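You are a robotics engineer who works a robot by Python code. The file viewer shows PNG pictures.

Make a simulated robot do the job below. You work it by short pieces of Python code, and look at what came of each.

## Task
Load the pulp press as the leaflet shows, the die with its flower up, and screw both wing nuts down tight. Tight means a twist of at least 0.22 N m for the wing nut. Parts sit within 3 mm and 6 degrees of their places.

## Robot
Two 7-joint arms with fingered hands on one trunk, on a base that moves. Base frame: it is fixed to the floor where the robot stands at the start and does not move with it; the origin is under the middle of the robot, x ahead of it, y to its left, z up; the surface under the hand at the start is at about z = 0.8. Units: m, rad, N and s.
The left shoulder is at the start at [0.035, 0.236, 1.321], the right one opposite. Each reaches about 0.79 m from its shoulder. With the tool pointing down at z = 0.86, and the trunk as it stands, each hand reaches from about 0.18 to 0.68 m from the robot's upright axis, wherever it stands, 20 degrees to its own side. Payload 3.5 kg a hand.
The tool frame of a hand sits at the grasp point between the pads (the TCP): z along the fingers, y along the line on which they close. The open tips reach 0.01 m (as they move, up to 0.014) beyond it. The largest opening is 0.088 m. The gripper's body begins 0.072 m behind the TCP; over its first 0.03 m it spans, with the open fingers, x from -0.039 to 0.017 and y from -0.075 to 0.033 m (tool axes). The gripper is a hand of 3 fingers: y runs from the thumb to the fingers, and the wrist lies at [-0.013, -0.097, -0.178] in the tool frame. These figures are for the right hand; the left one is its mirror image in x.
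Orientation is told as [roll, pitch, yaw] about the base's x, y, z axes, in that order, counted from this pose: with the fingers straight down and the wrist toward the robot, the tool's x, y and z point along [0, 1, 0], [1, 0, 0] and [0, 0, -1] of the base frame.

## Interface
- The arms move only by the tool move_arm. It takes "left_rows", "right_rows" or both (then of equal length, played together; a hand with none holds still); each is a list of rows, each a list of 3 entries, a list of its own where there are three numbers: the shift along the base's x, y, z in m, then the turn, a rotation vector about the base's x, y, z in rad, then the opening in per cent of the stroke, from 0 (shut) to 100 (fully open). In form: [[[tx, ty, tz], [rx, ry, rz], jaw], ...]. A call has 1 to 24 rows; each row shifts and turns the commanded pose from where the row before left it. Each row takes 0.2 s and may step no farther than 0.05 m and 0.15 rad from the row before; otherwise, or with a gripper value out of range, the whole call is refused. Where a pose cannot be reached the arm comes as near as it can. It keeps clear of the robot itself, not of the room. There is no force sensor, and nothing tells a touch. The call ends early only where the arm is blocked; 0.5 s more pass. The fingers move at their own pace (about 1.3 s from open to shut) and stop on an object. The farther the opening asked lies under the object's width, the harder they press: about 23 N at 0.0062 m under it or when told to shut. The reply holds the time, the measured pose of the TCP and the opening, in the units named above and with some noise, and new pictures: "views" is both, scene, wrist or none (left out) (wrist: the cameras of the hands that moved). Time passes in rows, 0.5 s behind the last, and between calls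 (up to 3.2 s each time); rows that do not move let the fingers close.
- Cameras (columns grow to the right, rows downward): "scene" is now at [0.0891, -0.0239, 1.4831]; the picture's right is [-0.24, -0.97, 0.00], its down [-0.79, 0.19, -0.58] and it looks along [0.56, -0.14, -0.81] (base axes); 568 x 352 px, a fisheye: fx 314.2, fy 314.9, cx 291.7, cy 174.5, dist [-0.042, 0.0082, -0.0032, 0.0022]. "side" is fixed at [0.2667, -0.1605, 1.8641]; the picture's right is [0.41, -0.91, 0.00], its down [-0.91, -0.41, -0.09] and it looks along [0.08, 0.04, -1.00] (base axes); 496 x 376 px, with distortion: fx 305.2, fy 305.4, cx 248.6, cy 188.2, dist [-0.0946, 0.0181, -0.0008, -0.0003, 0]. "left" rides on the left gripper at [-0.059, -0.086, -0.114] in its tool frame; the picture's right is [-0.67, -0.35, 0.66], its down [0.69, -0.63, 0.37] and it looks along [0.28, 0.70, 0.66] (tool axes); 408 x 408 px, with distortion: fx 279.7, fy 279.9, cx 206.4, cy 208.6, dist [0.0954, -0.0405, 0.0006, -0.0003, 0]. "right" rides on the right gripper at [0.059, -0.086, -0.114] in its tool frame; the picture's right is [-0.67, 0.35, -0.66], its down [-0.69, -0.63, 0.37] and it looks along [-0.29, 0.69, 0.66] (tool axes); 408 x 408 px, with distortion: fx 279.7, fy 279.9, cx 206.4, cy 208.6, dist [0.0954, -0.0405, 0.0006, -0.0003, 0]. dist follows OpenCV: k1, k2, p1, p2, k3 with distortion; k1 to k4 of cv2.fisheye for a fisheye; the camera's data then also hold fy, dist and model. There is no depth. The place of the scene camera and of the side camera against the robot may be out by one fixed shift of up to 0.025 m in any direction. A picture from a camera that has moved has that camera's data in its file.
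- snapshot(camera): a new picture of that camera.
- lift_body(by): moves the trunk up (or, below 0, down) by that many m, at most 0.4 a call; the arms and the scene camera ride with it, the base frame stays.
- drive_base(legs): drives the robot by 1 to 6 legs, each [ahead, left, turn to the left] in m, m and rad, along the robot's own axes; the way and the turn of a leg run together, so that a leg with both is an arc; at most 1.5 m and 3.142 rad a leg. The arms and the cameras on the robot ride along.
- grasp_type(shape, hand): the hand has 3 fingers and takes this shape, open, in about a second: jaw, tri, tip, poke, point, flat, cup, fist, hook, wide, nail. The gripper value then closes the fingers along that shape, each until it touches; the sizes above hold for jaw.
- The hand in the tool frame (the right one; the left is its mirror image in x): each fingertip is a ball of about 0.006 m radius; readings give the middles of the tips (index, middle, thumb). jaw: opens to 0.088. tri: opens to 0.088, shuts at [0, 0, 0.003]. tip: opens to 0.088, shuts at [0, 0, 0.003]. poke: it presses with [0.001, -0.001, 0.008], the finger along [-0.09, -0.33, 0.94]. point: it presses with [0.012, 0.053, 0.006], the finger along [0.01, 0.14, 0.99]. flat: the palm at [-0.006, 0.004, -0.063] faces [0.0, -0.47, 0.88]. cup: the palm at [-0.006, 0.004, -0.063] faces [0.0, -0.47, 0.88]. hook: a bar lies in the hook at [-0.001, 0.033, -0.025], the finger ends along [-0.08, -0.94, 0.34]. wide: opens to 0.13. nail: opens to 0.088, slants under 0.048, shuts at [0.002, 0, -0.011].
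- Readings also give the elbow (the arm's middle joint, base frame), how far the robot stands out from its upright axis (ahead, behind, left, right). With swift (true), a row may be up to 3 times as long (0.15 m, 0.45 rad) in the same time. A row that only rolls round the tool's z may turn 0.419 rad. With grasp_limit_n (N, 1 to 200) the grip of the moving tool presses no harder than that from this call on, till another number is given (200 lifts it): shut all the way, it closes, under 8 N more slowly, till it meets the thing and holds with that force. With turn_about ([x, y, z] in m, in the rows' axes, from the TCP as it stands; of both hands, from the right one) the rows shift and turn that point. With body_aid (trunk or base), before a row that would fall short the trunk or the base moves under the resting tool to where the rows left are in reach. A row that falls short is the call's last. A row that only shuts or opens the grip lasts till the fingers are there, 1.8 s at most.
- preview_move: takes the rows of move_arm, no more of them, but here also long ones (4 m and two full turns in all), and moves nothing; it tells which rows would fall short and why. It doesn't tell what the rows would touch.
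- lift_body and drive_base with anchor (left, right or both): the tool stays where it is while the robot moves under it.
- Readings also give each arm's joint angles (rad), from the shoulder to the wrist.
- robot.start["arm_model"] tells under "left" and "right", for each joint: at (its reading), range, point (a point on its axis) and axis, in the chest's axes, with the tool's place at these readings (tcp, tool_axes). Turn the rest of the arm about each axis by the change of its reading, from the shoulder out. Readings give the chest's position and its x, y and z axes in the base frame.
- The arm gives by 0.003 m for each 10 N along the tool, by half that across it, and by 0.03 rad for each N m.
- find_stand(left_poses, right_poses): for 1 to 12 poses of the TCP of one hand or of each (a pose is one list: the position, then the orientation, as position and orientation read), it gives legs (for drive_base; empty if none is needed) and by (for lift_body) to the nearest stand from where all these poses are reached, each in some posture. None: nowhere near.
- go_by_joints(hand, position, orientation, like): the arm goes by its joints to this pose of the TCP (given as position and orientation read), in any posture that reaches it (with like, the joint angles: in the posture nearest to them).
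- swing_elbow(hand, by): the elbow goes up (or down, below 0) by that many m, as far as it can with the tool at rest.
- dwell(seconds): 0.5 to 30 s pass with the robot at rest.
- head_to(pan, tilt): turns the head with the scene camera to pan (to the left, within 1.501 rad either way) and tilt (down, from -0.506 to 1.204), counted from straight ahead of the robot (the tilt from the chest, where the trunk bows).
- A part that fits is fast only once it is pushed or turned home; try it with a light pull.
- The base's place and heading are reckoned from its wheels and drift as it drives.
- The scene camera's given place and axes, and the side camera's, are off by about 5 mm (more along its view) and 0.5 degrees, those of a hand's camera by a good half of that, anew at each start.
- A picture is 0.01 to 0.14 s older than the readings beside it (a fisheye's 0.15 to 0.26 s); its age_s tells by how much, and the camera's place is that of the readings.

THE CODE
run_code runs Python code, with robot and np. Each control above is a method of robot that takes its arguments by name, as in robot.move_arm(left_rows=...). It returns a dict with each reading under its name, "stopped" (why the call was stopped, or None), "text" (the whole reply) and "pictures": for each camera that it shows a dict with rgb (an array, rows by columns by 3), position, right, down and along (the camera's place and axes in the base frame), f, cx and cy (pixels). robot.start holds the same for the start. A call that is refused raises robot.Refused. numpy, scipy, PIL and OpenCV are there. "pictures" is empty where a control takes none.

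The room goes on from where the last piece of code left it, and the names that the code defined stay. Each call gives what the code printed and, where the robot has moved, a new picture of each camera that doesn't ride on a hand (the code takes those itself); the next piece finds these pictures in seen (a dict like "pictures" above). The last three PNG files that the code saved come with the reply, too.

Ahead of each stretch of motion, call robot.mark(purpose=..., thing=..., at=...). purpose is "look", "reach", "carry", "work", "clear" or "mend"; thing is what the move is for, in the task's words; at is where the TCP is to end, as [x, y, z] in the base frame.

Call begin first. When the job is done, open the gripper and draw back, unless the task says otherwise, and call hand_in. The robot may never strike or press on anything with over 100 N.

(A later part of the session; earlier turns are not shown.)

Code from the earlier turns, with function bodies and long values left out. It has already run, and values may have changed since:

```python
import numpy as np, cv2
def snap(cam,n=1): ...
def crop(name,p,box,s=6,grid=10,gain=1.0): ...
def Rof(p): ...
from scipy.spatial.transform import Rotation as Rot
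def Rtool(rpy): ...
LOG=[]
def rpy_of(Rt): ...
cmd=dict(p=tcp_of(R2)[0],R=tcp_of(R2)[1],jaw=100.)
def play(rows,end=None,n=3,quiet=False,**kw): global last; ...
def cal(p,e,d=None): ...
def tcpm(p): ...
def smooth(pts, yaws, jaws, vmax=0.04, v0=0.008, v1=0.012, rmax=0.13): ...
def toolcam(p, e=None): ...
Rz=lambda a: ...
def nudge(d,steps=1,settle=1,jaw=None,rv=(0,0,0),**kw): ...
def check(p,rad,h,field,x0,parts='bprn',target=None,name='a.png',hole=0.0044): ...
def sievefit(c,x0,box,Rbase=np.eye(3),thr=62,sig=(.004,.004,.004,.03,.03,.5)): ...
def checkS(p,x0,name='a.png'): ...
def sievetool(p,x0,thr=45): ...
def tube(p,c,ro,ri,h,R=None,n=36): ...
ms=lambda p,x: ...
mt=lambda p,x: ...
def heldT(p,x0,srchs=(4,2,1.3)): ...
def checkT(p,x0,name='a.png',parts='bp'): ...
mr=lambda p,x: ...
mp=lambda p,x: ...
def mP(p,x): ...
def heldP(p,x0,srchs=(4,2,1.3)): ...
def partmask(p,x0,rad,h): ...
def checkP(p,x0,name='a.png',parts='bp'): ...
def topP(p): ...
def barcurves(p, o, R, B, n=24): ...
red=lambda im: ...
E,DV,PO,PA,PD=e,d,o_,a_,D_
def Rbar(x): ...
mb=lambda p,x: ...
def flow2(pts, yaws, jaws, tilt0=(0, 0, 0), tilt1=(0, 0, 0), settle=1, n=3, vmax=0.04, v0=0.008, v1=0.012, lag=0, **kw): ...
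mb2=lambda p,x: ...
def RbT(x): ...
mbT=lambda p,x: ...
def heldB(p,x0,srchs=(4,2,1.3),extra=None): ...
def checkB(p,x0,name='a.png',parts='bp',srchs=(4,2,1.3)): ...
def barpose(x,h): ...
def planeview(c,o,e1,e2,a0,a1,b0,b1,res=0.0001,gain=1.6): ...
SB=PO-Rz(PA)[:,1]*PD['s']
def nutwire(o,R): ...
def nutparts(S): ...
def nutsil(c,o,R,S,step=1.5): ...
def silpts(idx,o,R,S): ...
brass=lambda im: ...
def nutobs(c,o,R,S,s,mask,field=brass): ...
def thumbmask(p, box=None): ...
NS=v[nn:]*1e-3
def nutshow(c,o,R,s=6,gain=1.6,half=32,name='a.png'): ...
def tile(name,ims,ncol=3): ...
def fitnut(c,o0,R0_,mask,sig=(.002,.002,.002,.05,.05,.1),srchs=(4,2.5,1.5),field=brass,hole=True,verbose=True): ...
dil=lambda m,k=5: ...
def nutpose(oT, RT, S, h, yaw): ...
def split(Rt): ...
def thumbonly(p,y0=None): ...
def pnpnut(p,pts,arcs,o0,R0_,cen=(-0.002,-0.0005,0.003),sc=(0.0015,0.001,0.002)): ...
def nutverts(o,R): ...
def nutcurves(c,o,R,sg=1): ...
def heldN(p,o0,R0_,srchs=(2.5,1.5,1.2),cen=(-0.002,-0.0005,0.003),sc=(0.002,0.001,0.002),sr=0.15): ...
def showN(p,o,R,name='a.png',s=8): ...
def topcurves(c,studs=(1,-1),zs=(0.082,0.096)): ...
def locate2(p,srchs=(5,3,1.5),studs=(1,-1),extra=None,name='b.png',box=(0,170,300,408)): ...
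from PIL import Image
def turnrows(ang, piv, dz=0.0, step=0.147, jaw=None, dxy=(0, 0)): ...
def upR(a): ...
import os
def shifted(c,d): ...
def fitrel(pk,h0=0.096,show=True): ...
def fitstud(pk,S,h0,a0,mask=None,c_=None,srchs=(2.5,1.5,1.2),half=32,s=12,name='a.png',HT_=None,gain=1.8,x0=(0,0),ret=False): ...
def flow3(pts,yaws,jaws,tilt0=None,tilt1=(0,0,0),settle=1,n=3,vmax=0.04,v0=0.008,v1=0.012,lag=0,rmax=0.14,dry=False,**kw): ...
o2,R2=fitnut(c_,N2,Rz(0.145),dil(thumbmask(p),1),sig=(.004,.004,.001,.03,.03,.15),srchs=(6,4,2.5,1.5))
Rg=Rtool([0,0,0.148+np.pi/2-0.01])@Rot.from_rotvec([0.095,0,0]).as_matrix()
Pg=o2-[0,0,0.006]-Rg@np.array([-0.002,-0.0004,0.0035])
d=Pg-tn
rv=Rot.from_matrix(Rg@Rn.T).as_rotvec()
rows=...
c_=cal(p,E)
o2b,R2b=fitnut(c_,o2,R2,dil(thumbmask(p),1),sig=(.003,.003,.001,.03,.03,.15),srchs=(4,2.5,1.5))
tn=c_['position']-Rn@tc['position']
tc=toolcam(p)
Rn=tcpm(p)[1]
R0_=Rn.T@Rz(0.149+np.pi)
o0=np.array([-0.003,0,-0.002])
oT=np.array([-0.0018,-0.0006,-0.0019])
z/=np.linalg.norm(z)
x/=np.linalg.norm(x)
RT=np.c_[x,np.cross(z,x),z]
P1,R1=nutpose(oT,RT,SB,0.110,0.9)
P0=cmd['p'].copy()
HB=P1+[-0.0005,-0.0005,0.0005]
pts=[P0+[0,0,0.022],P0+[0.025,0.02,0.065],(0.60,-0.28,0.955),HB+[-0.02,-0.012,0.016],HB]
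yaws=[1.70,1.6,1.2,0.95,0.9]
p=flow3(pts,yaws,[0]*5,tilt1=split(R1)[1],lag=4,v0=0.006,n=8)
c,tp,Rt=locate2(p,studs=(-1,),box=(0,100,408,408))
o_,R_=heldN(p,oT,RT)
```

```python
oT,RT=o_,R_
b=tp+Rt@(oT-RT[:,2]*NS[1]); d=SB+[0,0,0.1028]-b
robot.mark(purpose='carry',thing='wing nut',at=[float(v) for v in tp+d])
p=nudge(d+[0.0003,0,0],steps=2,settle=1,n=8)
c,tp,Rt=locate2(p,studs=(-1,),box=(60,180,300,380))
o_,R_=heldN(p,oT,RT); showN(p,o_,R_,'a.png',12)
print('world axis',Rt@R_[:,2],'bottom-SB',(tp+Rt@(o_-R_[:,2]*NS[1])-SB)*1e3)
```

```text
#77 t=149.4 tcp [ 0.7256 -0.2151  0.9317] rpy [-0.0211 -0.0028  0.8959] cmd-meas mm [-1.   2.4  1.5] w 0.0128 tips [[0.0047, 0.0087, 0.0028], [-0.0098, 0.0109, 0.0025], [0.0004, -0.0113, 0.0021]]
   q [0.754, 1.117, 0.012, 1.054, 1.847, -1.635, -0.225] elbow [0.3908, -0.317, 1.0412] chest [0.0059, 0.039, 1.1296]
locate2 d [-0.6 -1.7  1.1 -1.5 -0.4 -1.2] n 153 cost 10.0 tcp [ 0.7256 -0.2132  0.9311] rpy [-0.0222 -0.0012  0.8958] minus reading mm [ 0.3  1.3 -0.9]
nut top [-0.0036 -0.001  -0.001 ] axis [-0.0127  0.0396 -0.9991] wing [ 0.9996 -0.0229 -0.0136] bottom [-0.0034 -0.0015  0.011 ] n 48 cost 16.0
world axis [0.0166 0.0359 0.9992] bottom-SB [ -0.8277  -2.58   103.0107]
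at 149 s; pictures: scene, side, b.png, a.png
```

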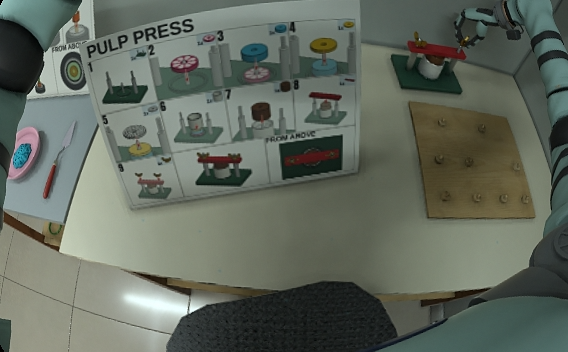

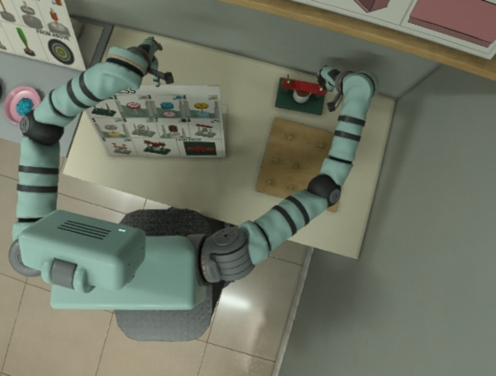

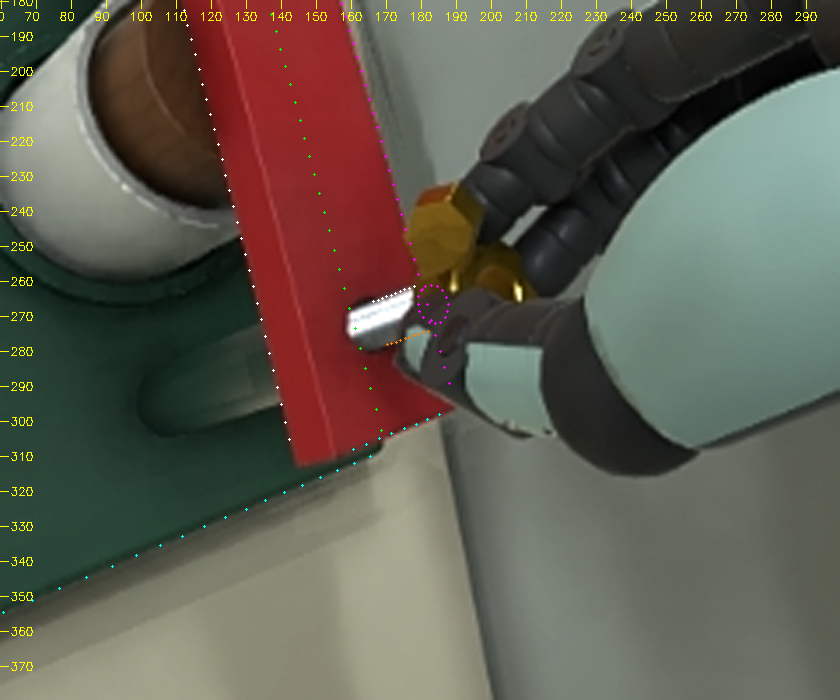

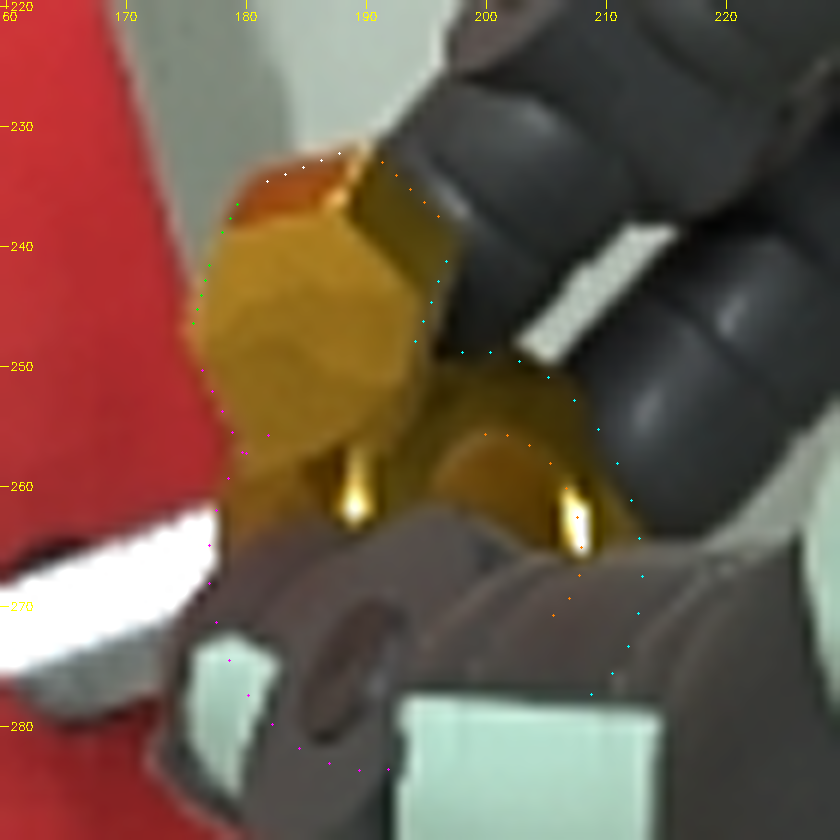

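```python
bT=np.array([-0.0033,-0.0008,0.0113])
b=tp+Rt@bT; d=SB+[0,0,0.1015]-b; print(d)
robot.mark(purpose='carry',thing='wing nut',at=[float(v) for v in tp+d])
p=nudge(d,steps=1,settle=1,n=8)
c,tp,Rt=locate2(p,studs=(-1,),box=(60,180,300,380))
o_,R_=heldN(p,oT,RT); showN(p,o_,R_,'a.png',12)
print('world axis',Rt@R_[:,2],'bottom-SB',(tp+Rt@(o_-R_[:,2]*NS[1])-SB)*1e3,(tp+Rt@bT-SB)*1e3)
```

```text
[ 0.0005  0.002  -0.0012]
#78 t=149.8 tcp [ 0.7265 -0.2121  0.9295] rpy [-0.0203 -0.0024  0.898 ] cmd-meas mm [-1.4  1.5  2.5] w 0.0128 tips [[0.0047, 0.0087, 0.0028], [-0.0098, 0.0109, 0.0025], [0.0004, -0.0113, 0.0021]]
   q [0.756, 1.112, 0.009, 1.056, 1.841, -1.632, -0.223] elbow [0.3884, -0.3173, 1.0408] chest [0.006, 0.0392, 1.1295]
locate2 d [-0.4 -1.8  0.  -2.   0.4  0.1] n 147 cost 10.1 tcp [ 0.726  -0.2107  0.9298] rpy [-0.0212 -0.0014  0.8964] minus reading mm [-0.7  1.5  0.2]
nut top [-0.0037 -0.0007 -0.0003] axis [-0.0255 -0.0109 -0.9996] wing [ 0.9997  0.0028 -0.0256] bottom [-0.0034 -0.0006  0.0116] n 46 cost 13.4
world axis [-0.0042 -0.0123  0.9999] bottom-SB [  0.1065   0.6227 101.0947] [ -0.1307   0.5198 101.3965]
at 150 s; pictures: scene, side, b.png, a.png
```

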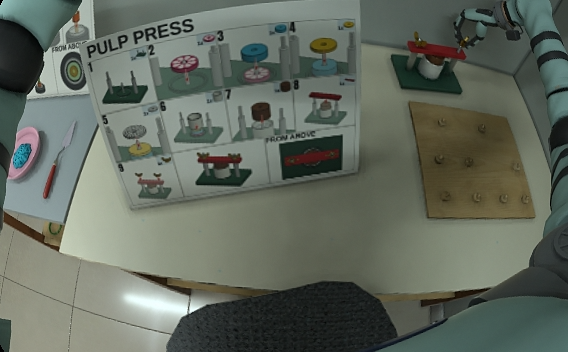

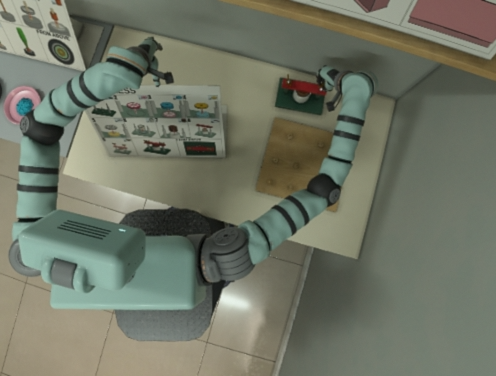

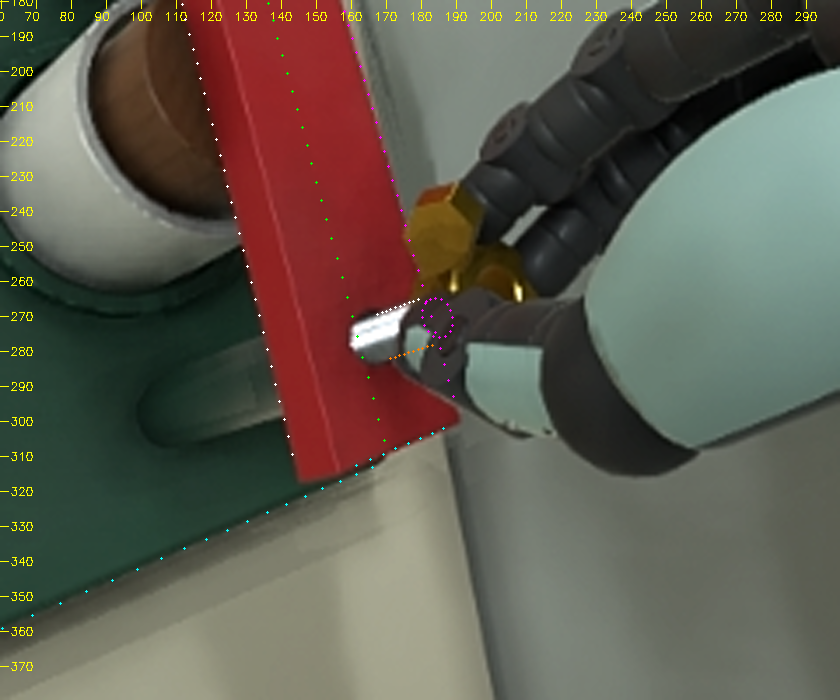

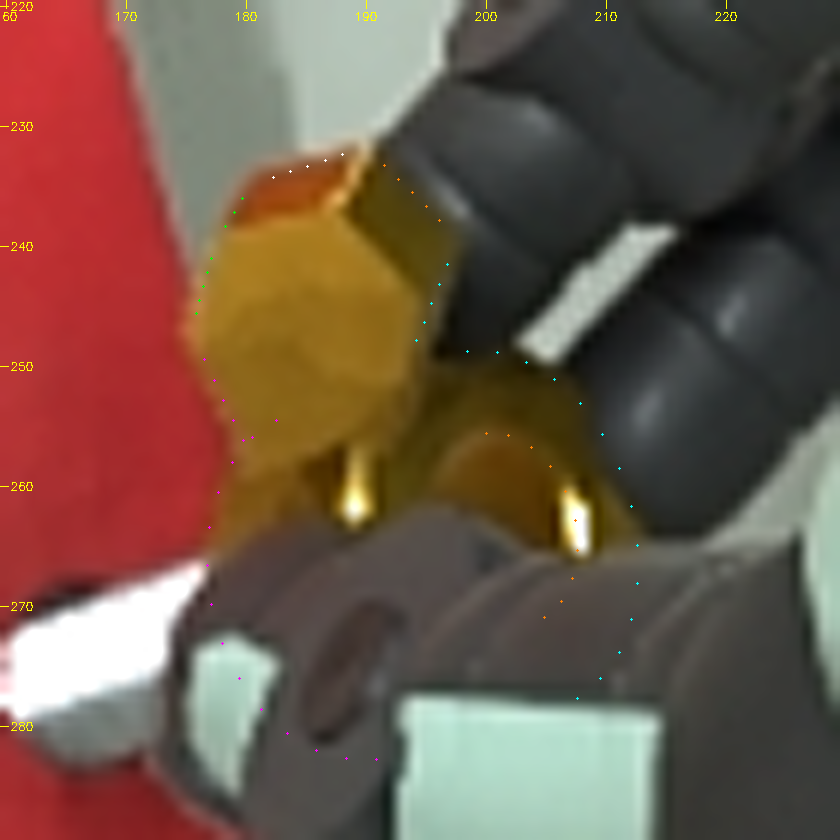

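```python
robot.mark(purpose='carry',thing='wing nut',at=[float(v) for v in tp+[0,0,-0.007]])
p=nudge([0.0003,-0.0001,-0.0065],steps=3,settle=1,n=8)
c,tp,Rt=locate2(p,studs=(),box=(60,180,300,380))
o_,R_=heldN(p,oT,RT); showN(p,o_,R_,'a.png',12)
print('world axis',Rt@R_[:,2],'bottom-SB',(tp+Rt@(o_-R_[:,2]*NS[1])-SB)*1e3,(tp+Rt@bT-SB)*1e3)
```

```text
#79 t=150.7 tcp [ 0.7263 -0.213   0.9232] rpy [-0.0208 -0.0017  0.8979] cmd-meas mm [-0.9  2.3  2.3] w 0.0127 tips [[0.0047, 0.0087, 0.0028], [-0.0098, 0.0109, 0.0025], [-0.0002, -0.0118, 0.0024]]
   q [0.749, 1.103, 0.01, 1.047, 1.833, -1.618, -0.239] elbow [0.3909, -0.317, 1.0381] chest [0.0059, 0.0391, 1.1295]
locate2 d [-0.6 -1.4  1.  -1.8  0.   1. ] n 141 cost 7.9 tcp [ 0.7264 -0.2116  0.9225] rpy [-0.0208 -0.0008  0.896 ] minus reading mm [ 0.7  0.8 -0.3]
nut top [-0.0025 -0.002  -0.002 ] axis [-0.0517  0.0219 -0.9984] wing [ 0.9974 -0.0487 -0.0527] bottom [-0.0019 -0.0023  0.0099] n 44 cost 14.7
world axis [ 0.0373 -0.0028  0.9993] bottom-SB [-1.8637 -0.5963 95.5212] [ 0.1969 -0.3159 94.1554]
at 151 s; pictures: scene, side, b.png, a.png
```

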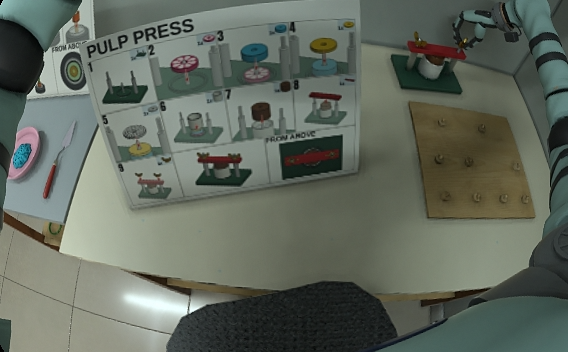

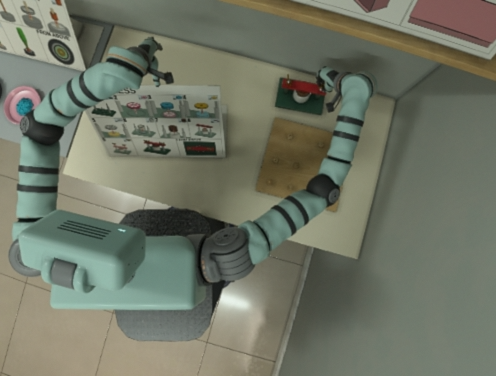

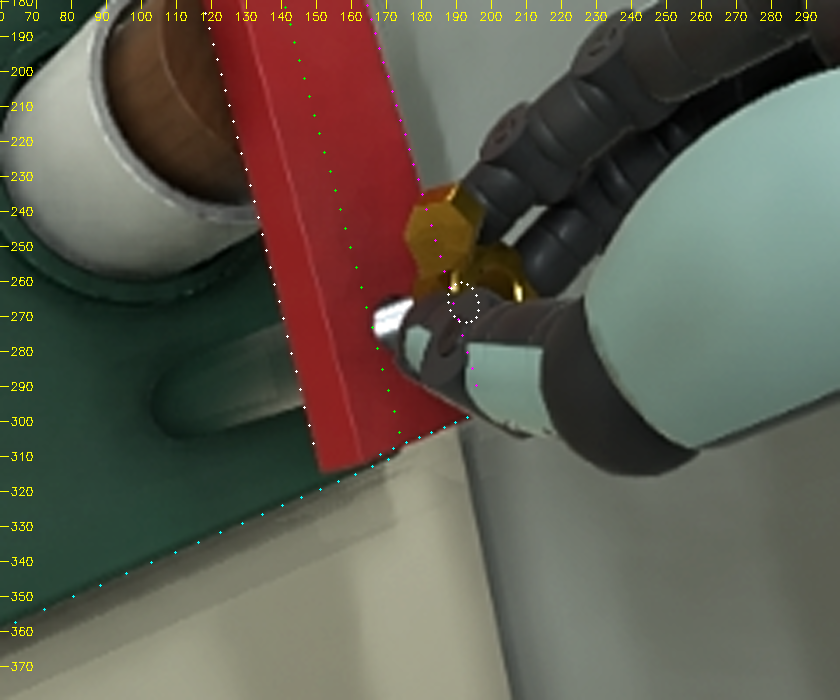

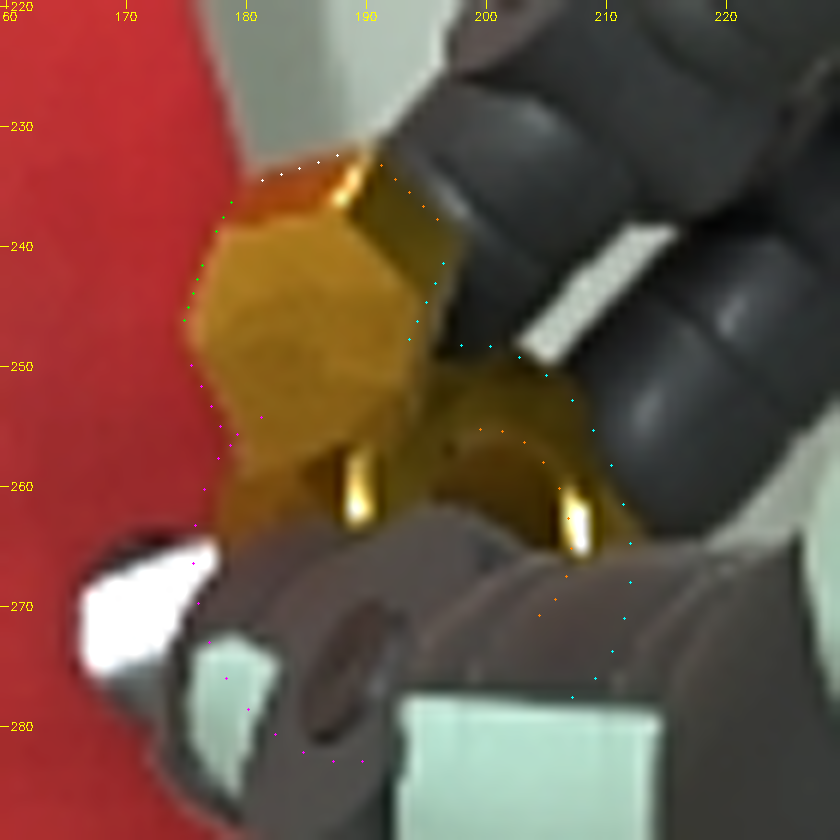

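```python
robot.mark(purpose='carry',thing='wing nut',at=[float(v) for v in tp+[0,0,-0.0105]])
p=play([[[0.0001,0.0001,-z_],[0,0,0],0] for z_ in (0.003,0.004,0.003,0.0025)]+[[[0,0,0],[0,0,0],0]],n=8)
c,tp,Rt=locate2(p,studs=(),box=(60,180,300,380))
hB,aB=fitstud(p,SB,0.0957,0.896+np.pi/2,x0=(0,0.3),mask=thumbonly(p))
print((tp+Rt@bT-SB)*1e3)
```

```text
#80 t=152.2 tcp [ 0.7257 -0.2111  0.9123] rpy [-0.022  -0.0025  0.8971] cmd-meas mm [0.1 0.8 0.7] w 0.0113 tips [[0.0048, 0.0078, 0.0024], [-0.0098, 0.0097, 0.0035], [-0.0002, -0.0118, 0.0024]]
   q [0.742, 1.087, 0.009, 1.037, 1.815, -1.595, -0.262] elbow [0.3882, -0.3141, 1.0375] chest [0.0042, 0.0381, 1.131]
locate2 d [ 0.1 -0.8  0.7 -1.5 -0.6  0.2] n 145 cost 9.2 tcp [ 0.726  -0.2104  0.912 ] rpy [-0.0221 -0.0011  0.8962] minus reading mm [ 0.3  1.1 -0.8]
shift [-0.84  0.14] hub top mm 95.83 bottom 83.89 wing 2.469 n 31 16 med 0.18
[-0.0961  0.8332 83.6403]
at 152 s; pictures: scene, side, b.png, a.png
```

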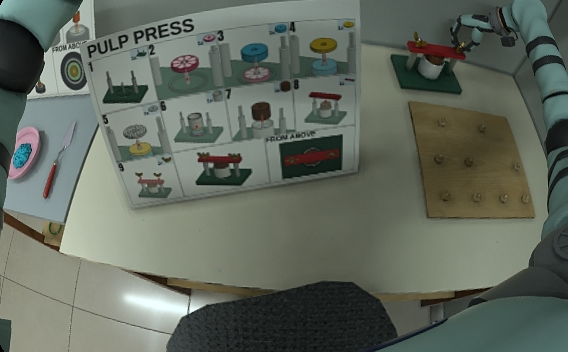

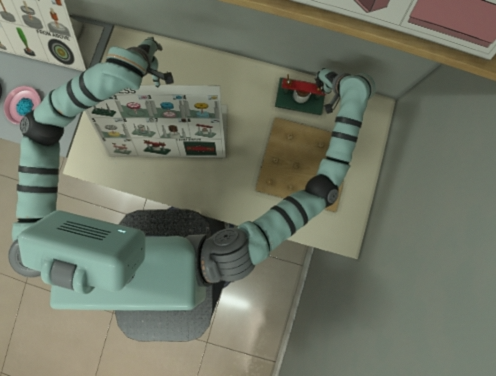

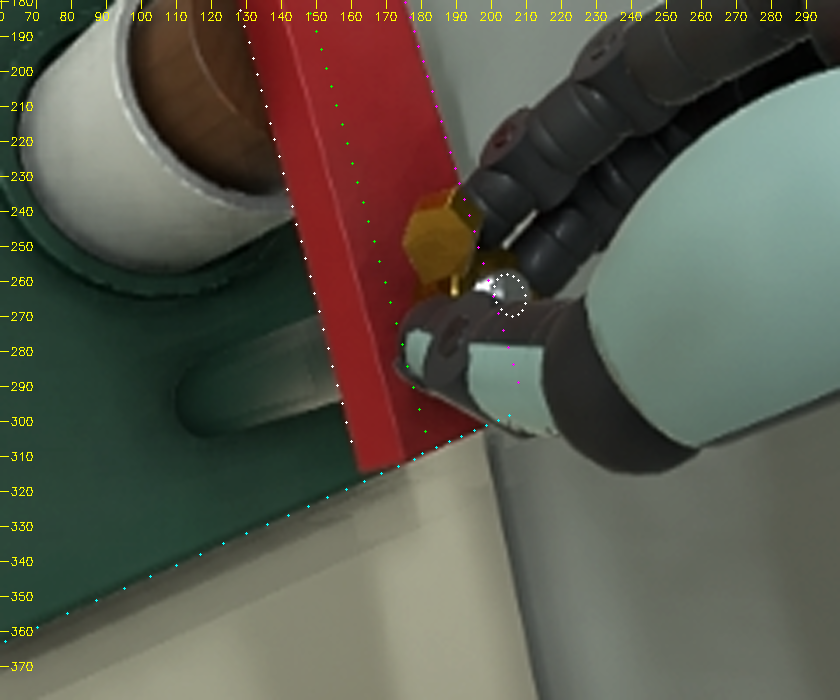

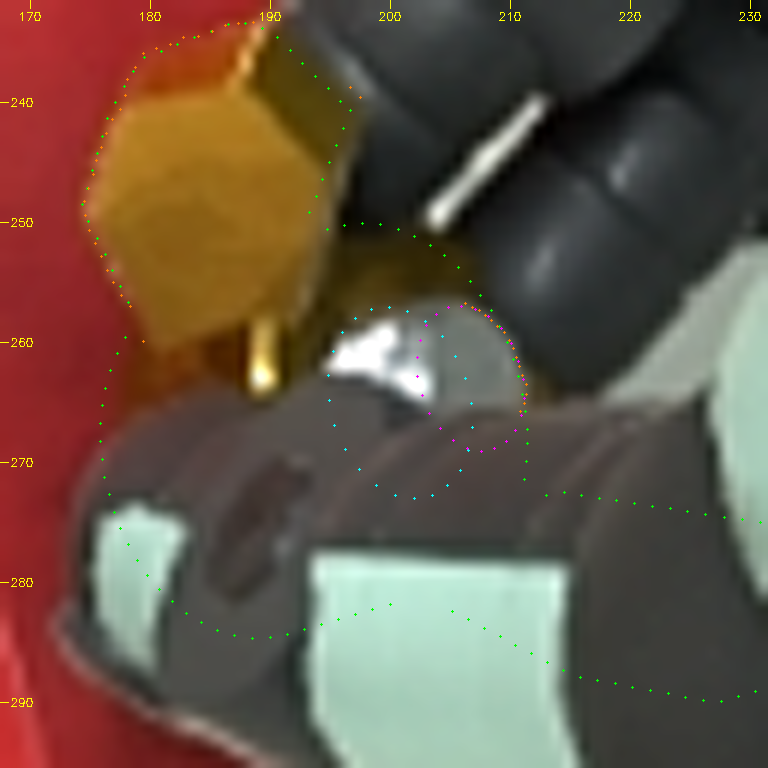

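```python
pivT=Rt.T@(SB+[0,0,0.091]-tp); print('pivot',pivT); pivT=np.array([-0.0034,-0.0009,0.003])
rows=turnrows(-1.85,pivT,-0.0012)
t=robot.preview_move(right_rows=rows)['text']; print(t)
if t.startswith('every'):
    robot.mark(purpose='work',thing='wing nut',at=[0.7315,-0.2125,0.911])
    p=play(rows,n=8)
    c,tp,Rt=locate2(p,studs=(),box=(0,100,408,408))
    hB2,aB2=fitstud(p,SB,0.0955,rpy_of(Rt)[2]+np.pi/2+0.03,x0=(0,0.3),mask=thumbonly(p))
    print((tp+Rt@bT-SB)*1e3)
```

```text
pivot [-0.0041 -0.0014  0.004 ]
every row is in reach
right fingertips at the last pose, as now bent (base frame): [[0.74, -0.217, 0.907], [0.73, -0.227, 0.907], [0.725, -0.204, 0.908]]
#81 t=155.3 tcp [ 0.7324 -0.2138  0.9109] rpy [-0.0216 -0.0034 -0.9543] cmd-meas mm [-1.1  1.9  0.9] w 0.0119 tips [[0.0052, 0.0089, 0.0031], [-0.0087, 0.0109, 0.0027], [0.0007, -0.0108, 0.0017]]
   q [0.887, 0.925, -0.201, 1.222, 1.077, -2.236, 2.091] elbow [0.413, -0.2601, 1.0195] chest [0.0061, 0.0407, 1.1309]
locate2 d [-0.4  1.6 -0.5  0.5 -0.6  2.3] n 79 cost 9.6 tcp [ 0.731  -0.2129  0.9102] rpy [-0.0194 -0.004  -0.9553] minus reading mm [-0.7  0.6 -0.4]
shift [-0.49  0.72] hub top mm 96.51 bottom 84.58 wing 0.743 n 21 18 med 0.2
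[-0.6849 -0.2655 81.8438]
at 155 s; pictures: scene, side, b.png, a.png
```

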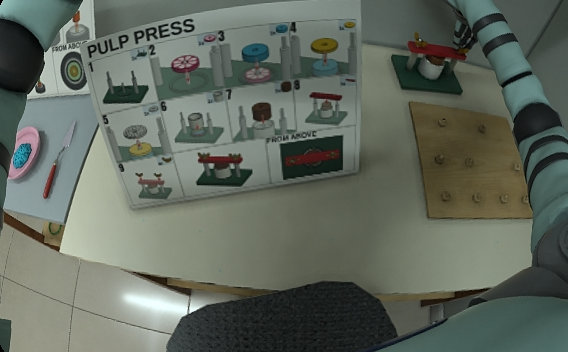

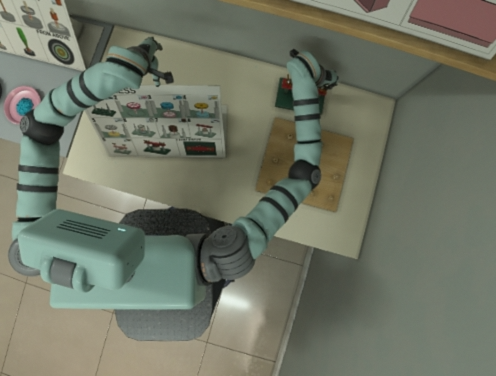

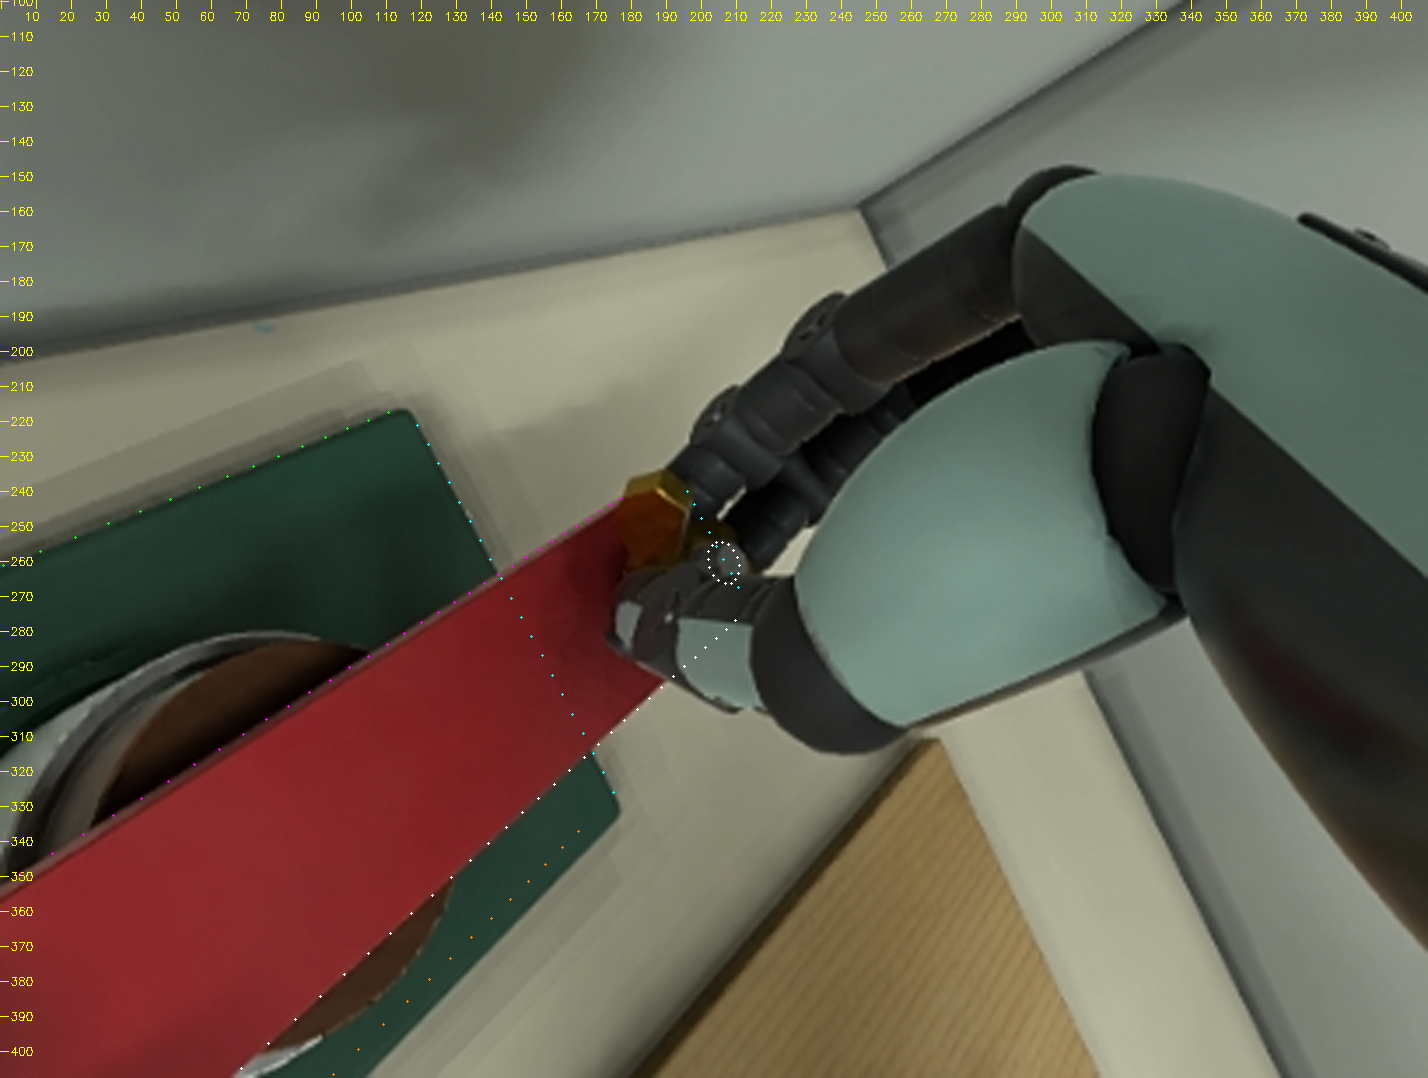

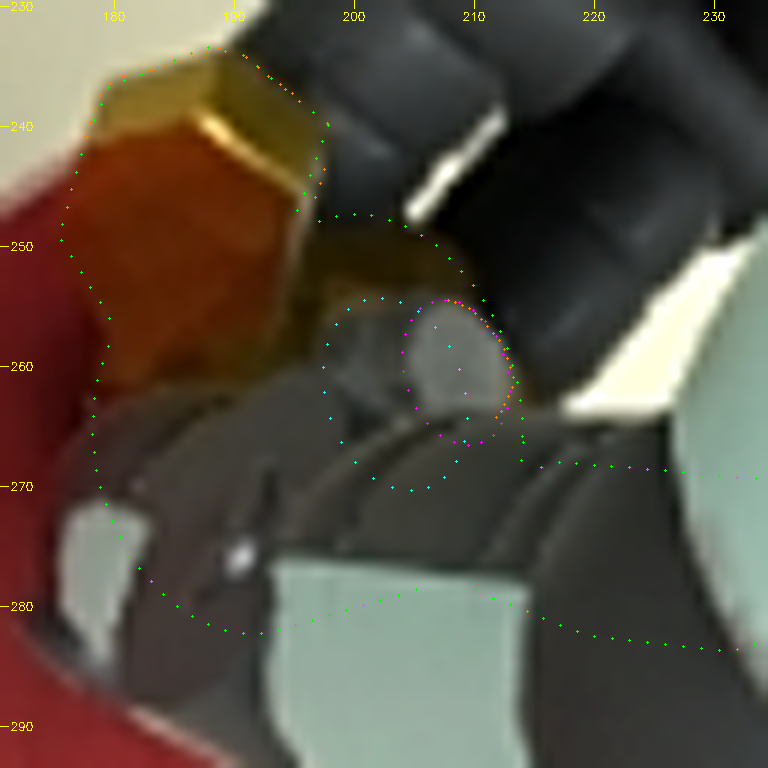

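```python
robot.mark(purpose='work',thing='wing nut',at=[0.7315,-0.2125,0.914])
p0=p
p=nudge([0,0,0.005],steps=2,settle=1,n=8)
c,tp,Rt=locate2(p,studs=(),name=None)
hB3,aB3=fitstud(p,SB,0.0960,rpy_of(Rt)[2]+np.pi/2+0.1,x0=(0,0.3),mask=thumbonly(p),name=None)
print((tp+Rt@bT-SB)*1e3)
tile('a.png',[crop('t.png',k,(165,222,230,287),9,10,2.0) for k in (LOG[80],p0,p)],3)
crop('b.png',LOG[76],(80,60,170,150),10,10,1.5); os.remove('t.png')
```

```text
#82 t=156.0 tcp [ 0.733  -0.2139  0.9131] rpy [-0.0211 -0.0044 -0.9542] cmd-meas mm [-1.7  2.   3.6] w 0.0109 tips [[0.0066, 0.0076, 0.0025], [-0.0087, 0.0109, 0.0027], [0.0014, -0.0122, 0.0018]]
   q [0.885, 0.927, -0.194, 1.234, 1.084, -2.248, 2.098] elbow [0.414, -0.2574, 1.0218] chest [0.0074, 0.0396, 1.1296]
locate2 d [-0.4  2.6 -0.3  1.3 -1.2  1.5] n 78 cost 10.9 tcp [ 0.731 -0.213  0.912] rpy [-0.0189 -0.0048 -0.954 ] minus reading mm [-1.9  0.6 -1. ]
shift [-0.56  0.62] hub top mm 96.42 bottom 84.48 wing 0.735 n 20 17 med 0.12
[-0.7578 -0.4016 83.6149]
at 156 s; pictures: scene, side, a.png, b.png
```

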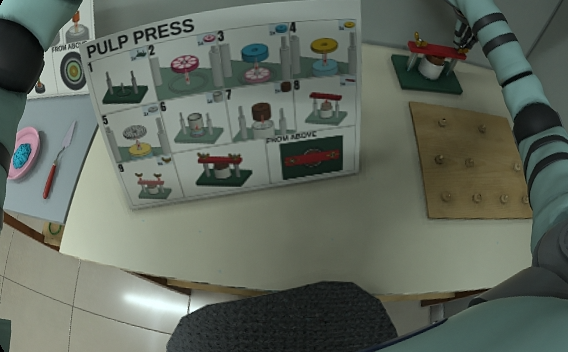

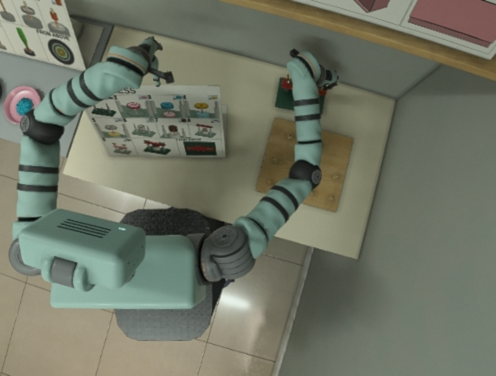

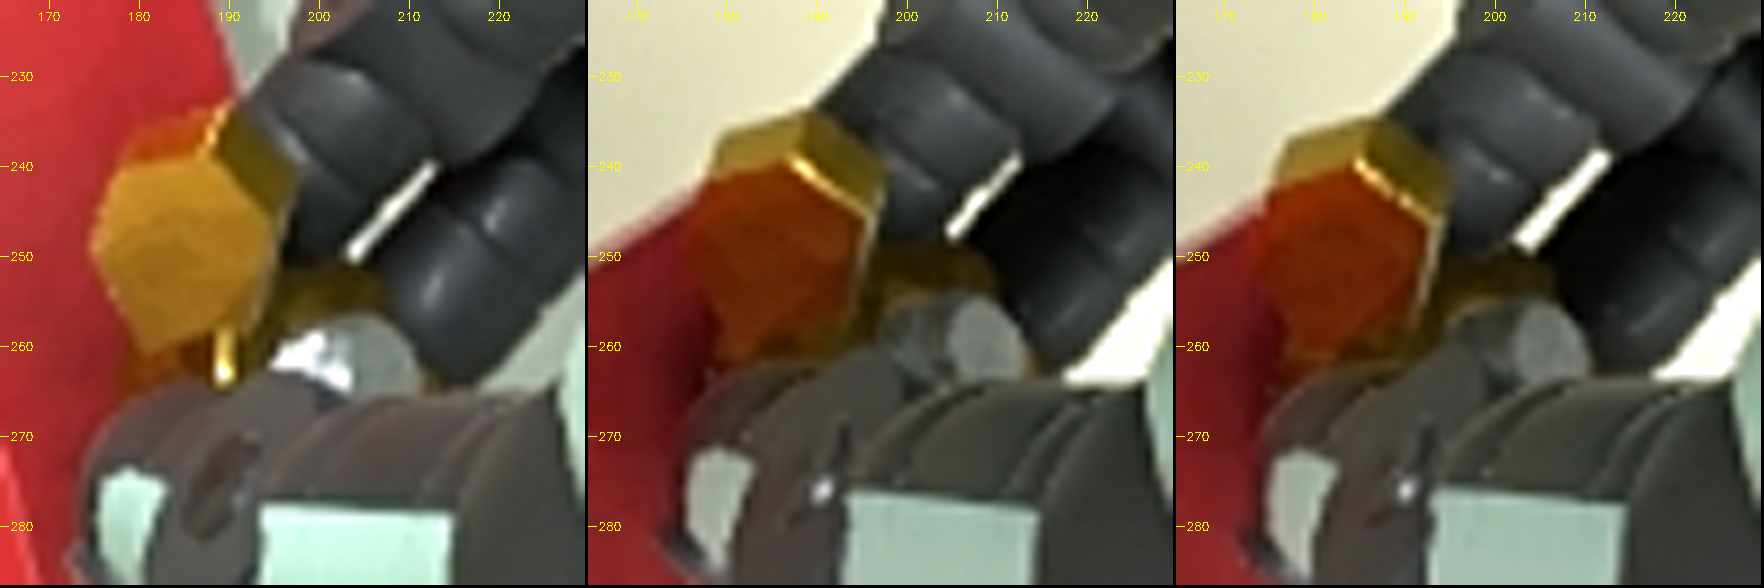

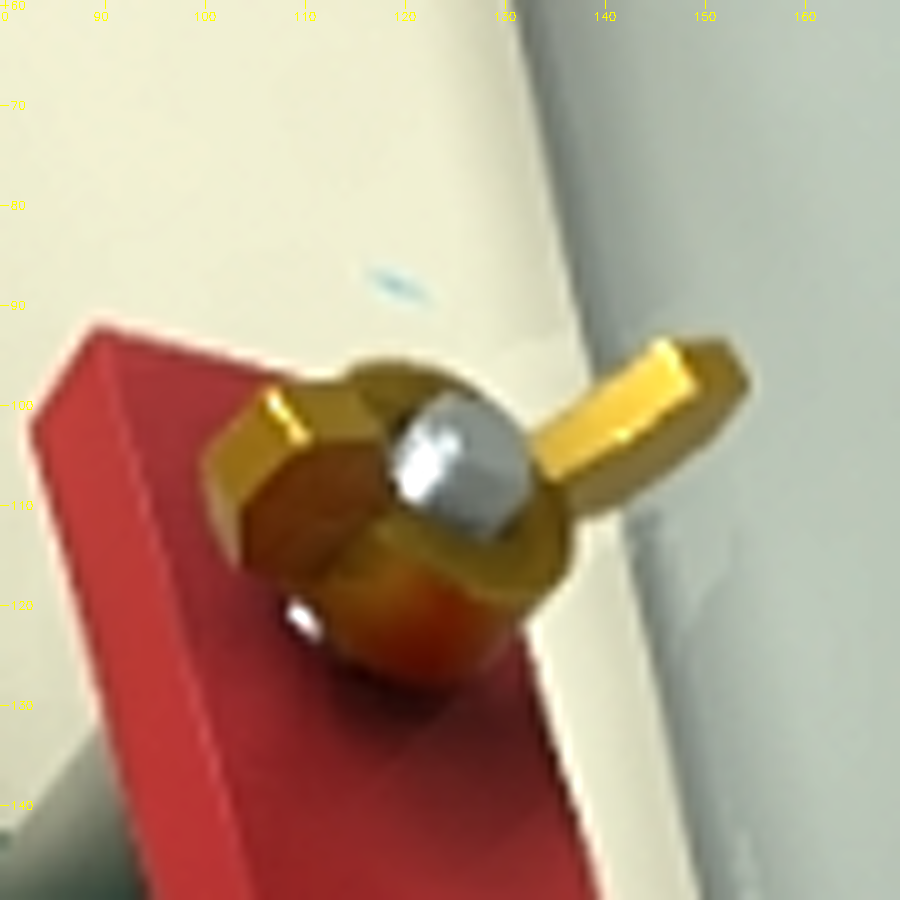

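```python
P0=cmd['p'].copy(); HP=SB+[-0.012,0.010,0.137]
robot.mark(purpose='clear',thing='wing nut',at=[float(v) for v in HP])
pts=[P0+[0,0,0.024],P0+[-0.006,0.004,0.037],HP]; yaws=[-0.85,-0.45,0.25]
w=smooth(pts,yaws,[36]*3,0.04,0.008,0.012,0.145); N=len(w); t0=split(cmd['R'])[1]; t1=np.array([-0.2,0,0]); out=[]
print(Rtool([0,0,0.25])@Rot.from_rotvec(t1).as_matrix()@np.array([-0.09,-0.33,0.94]),Rtool([0,0,0.25])@Rot.from_rotvec(-t1).as_matrix()@np.array([-0.09,-0.33,0.94]))
p=play([[[0,0,0],[0,0,0],38]],n=8)
c,tp,Rt=locate2(p,studs=(),name=None)
hB,aB=fitstud(p,SB,0.096,0.70,x0=(0,0.3))
```

```text
[-0.1102 -0.121  -0.9868] [-0.472  -0.2134 -0.8557]
#83 t=157.4 tcp [ 0.7293 -0.2152  0.9152] rpy [-0.0209 -0.0032 -0.9514] cmd-meas mm [1.9 3.2 1.6] w 0.0337 tips [[0.0058, 0.0228, 0.0034], [-0.0091, 0.0233, 0.0023], [0.0004, -0.0224, 0.0023]]
   q [0.885, 0.927, -0.192, 1.232, 1.086, -2.25, 2.093] elbow [0.4129, -0.2557, 1.0224] chest [0.0054, 0.0407, 1.1294]
locate2 d [-1.3  0.5  0.3  1.4 -1.2  1.5] n 78 cost 7.0 tcp [ 0.7297 -0.2143  0.9138] rpy [-0.0186 -0.0037 -0.9511] minus reading mm [-0.2  0.2 -1.3]
shift [-0.71  0.54] hub top mm 96.98 bottom 85.04 wing 0.755 n 74 20 med 0.26
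at 157 s; pictures: scene, side, a.png
```

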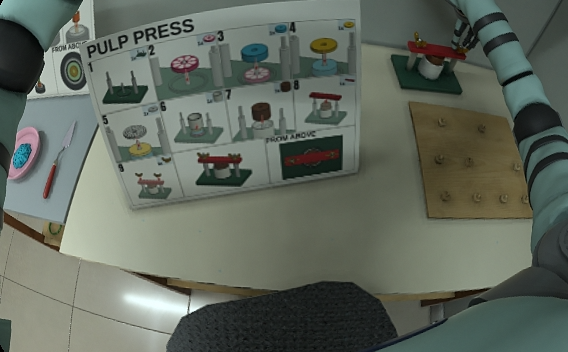

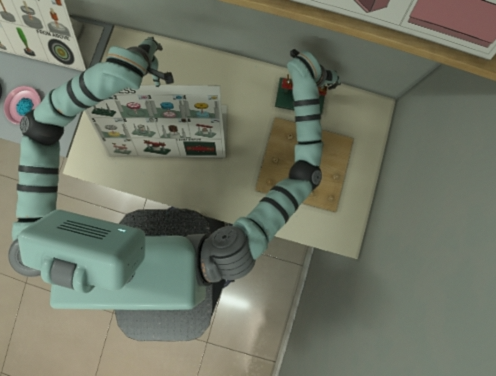

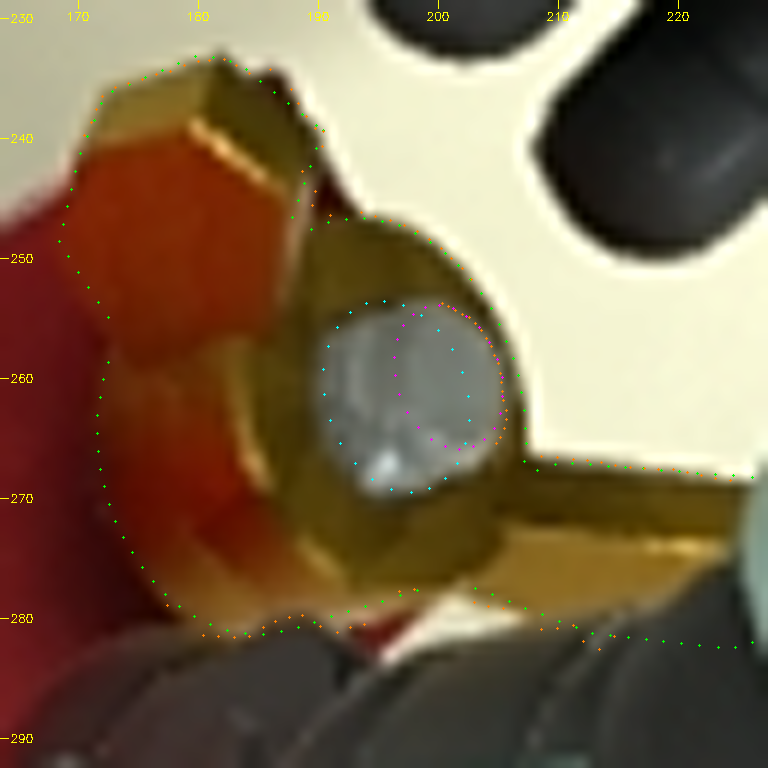

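```python
ps=snap('scene',16); crop('a.png',ps,(120,135,270,210),10,10,1.5); crop('b.png',ps,(255,125,360,190),10,10,1.5)
pl=snap('left',3); Image.fromarray(cv2.resize(pl['rgb'],None,fx=2,fy=2)).save('c.png')
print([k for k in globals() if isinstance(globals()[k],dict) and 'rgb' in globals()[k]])
```

```text
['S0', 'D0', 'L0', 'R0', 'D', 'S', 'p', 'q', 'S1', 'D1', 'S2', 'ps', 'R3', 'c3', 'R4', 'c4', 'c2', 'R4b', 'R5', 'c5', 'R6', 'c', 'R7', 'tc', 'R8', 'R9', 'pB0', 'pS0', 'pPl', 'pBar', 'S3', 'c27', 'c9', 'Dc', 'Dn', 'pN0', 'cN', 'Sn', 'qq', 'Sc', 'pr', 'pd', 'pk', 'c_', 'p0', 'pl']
at 157 s; pictures: a.png, b.png, c.png
```

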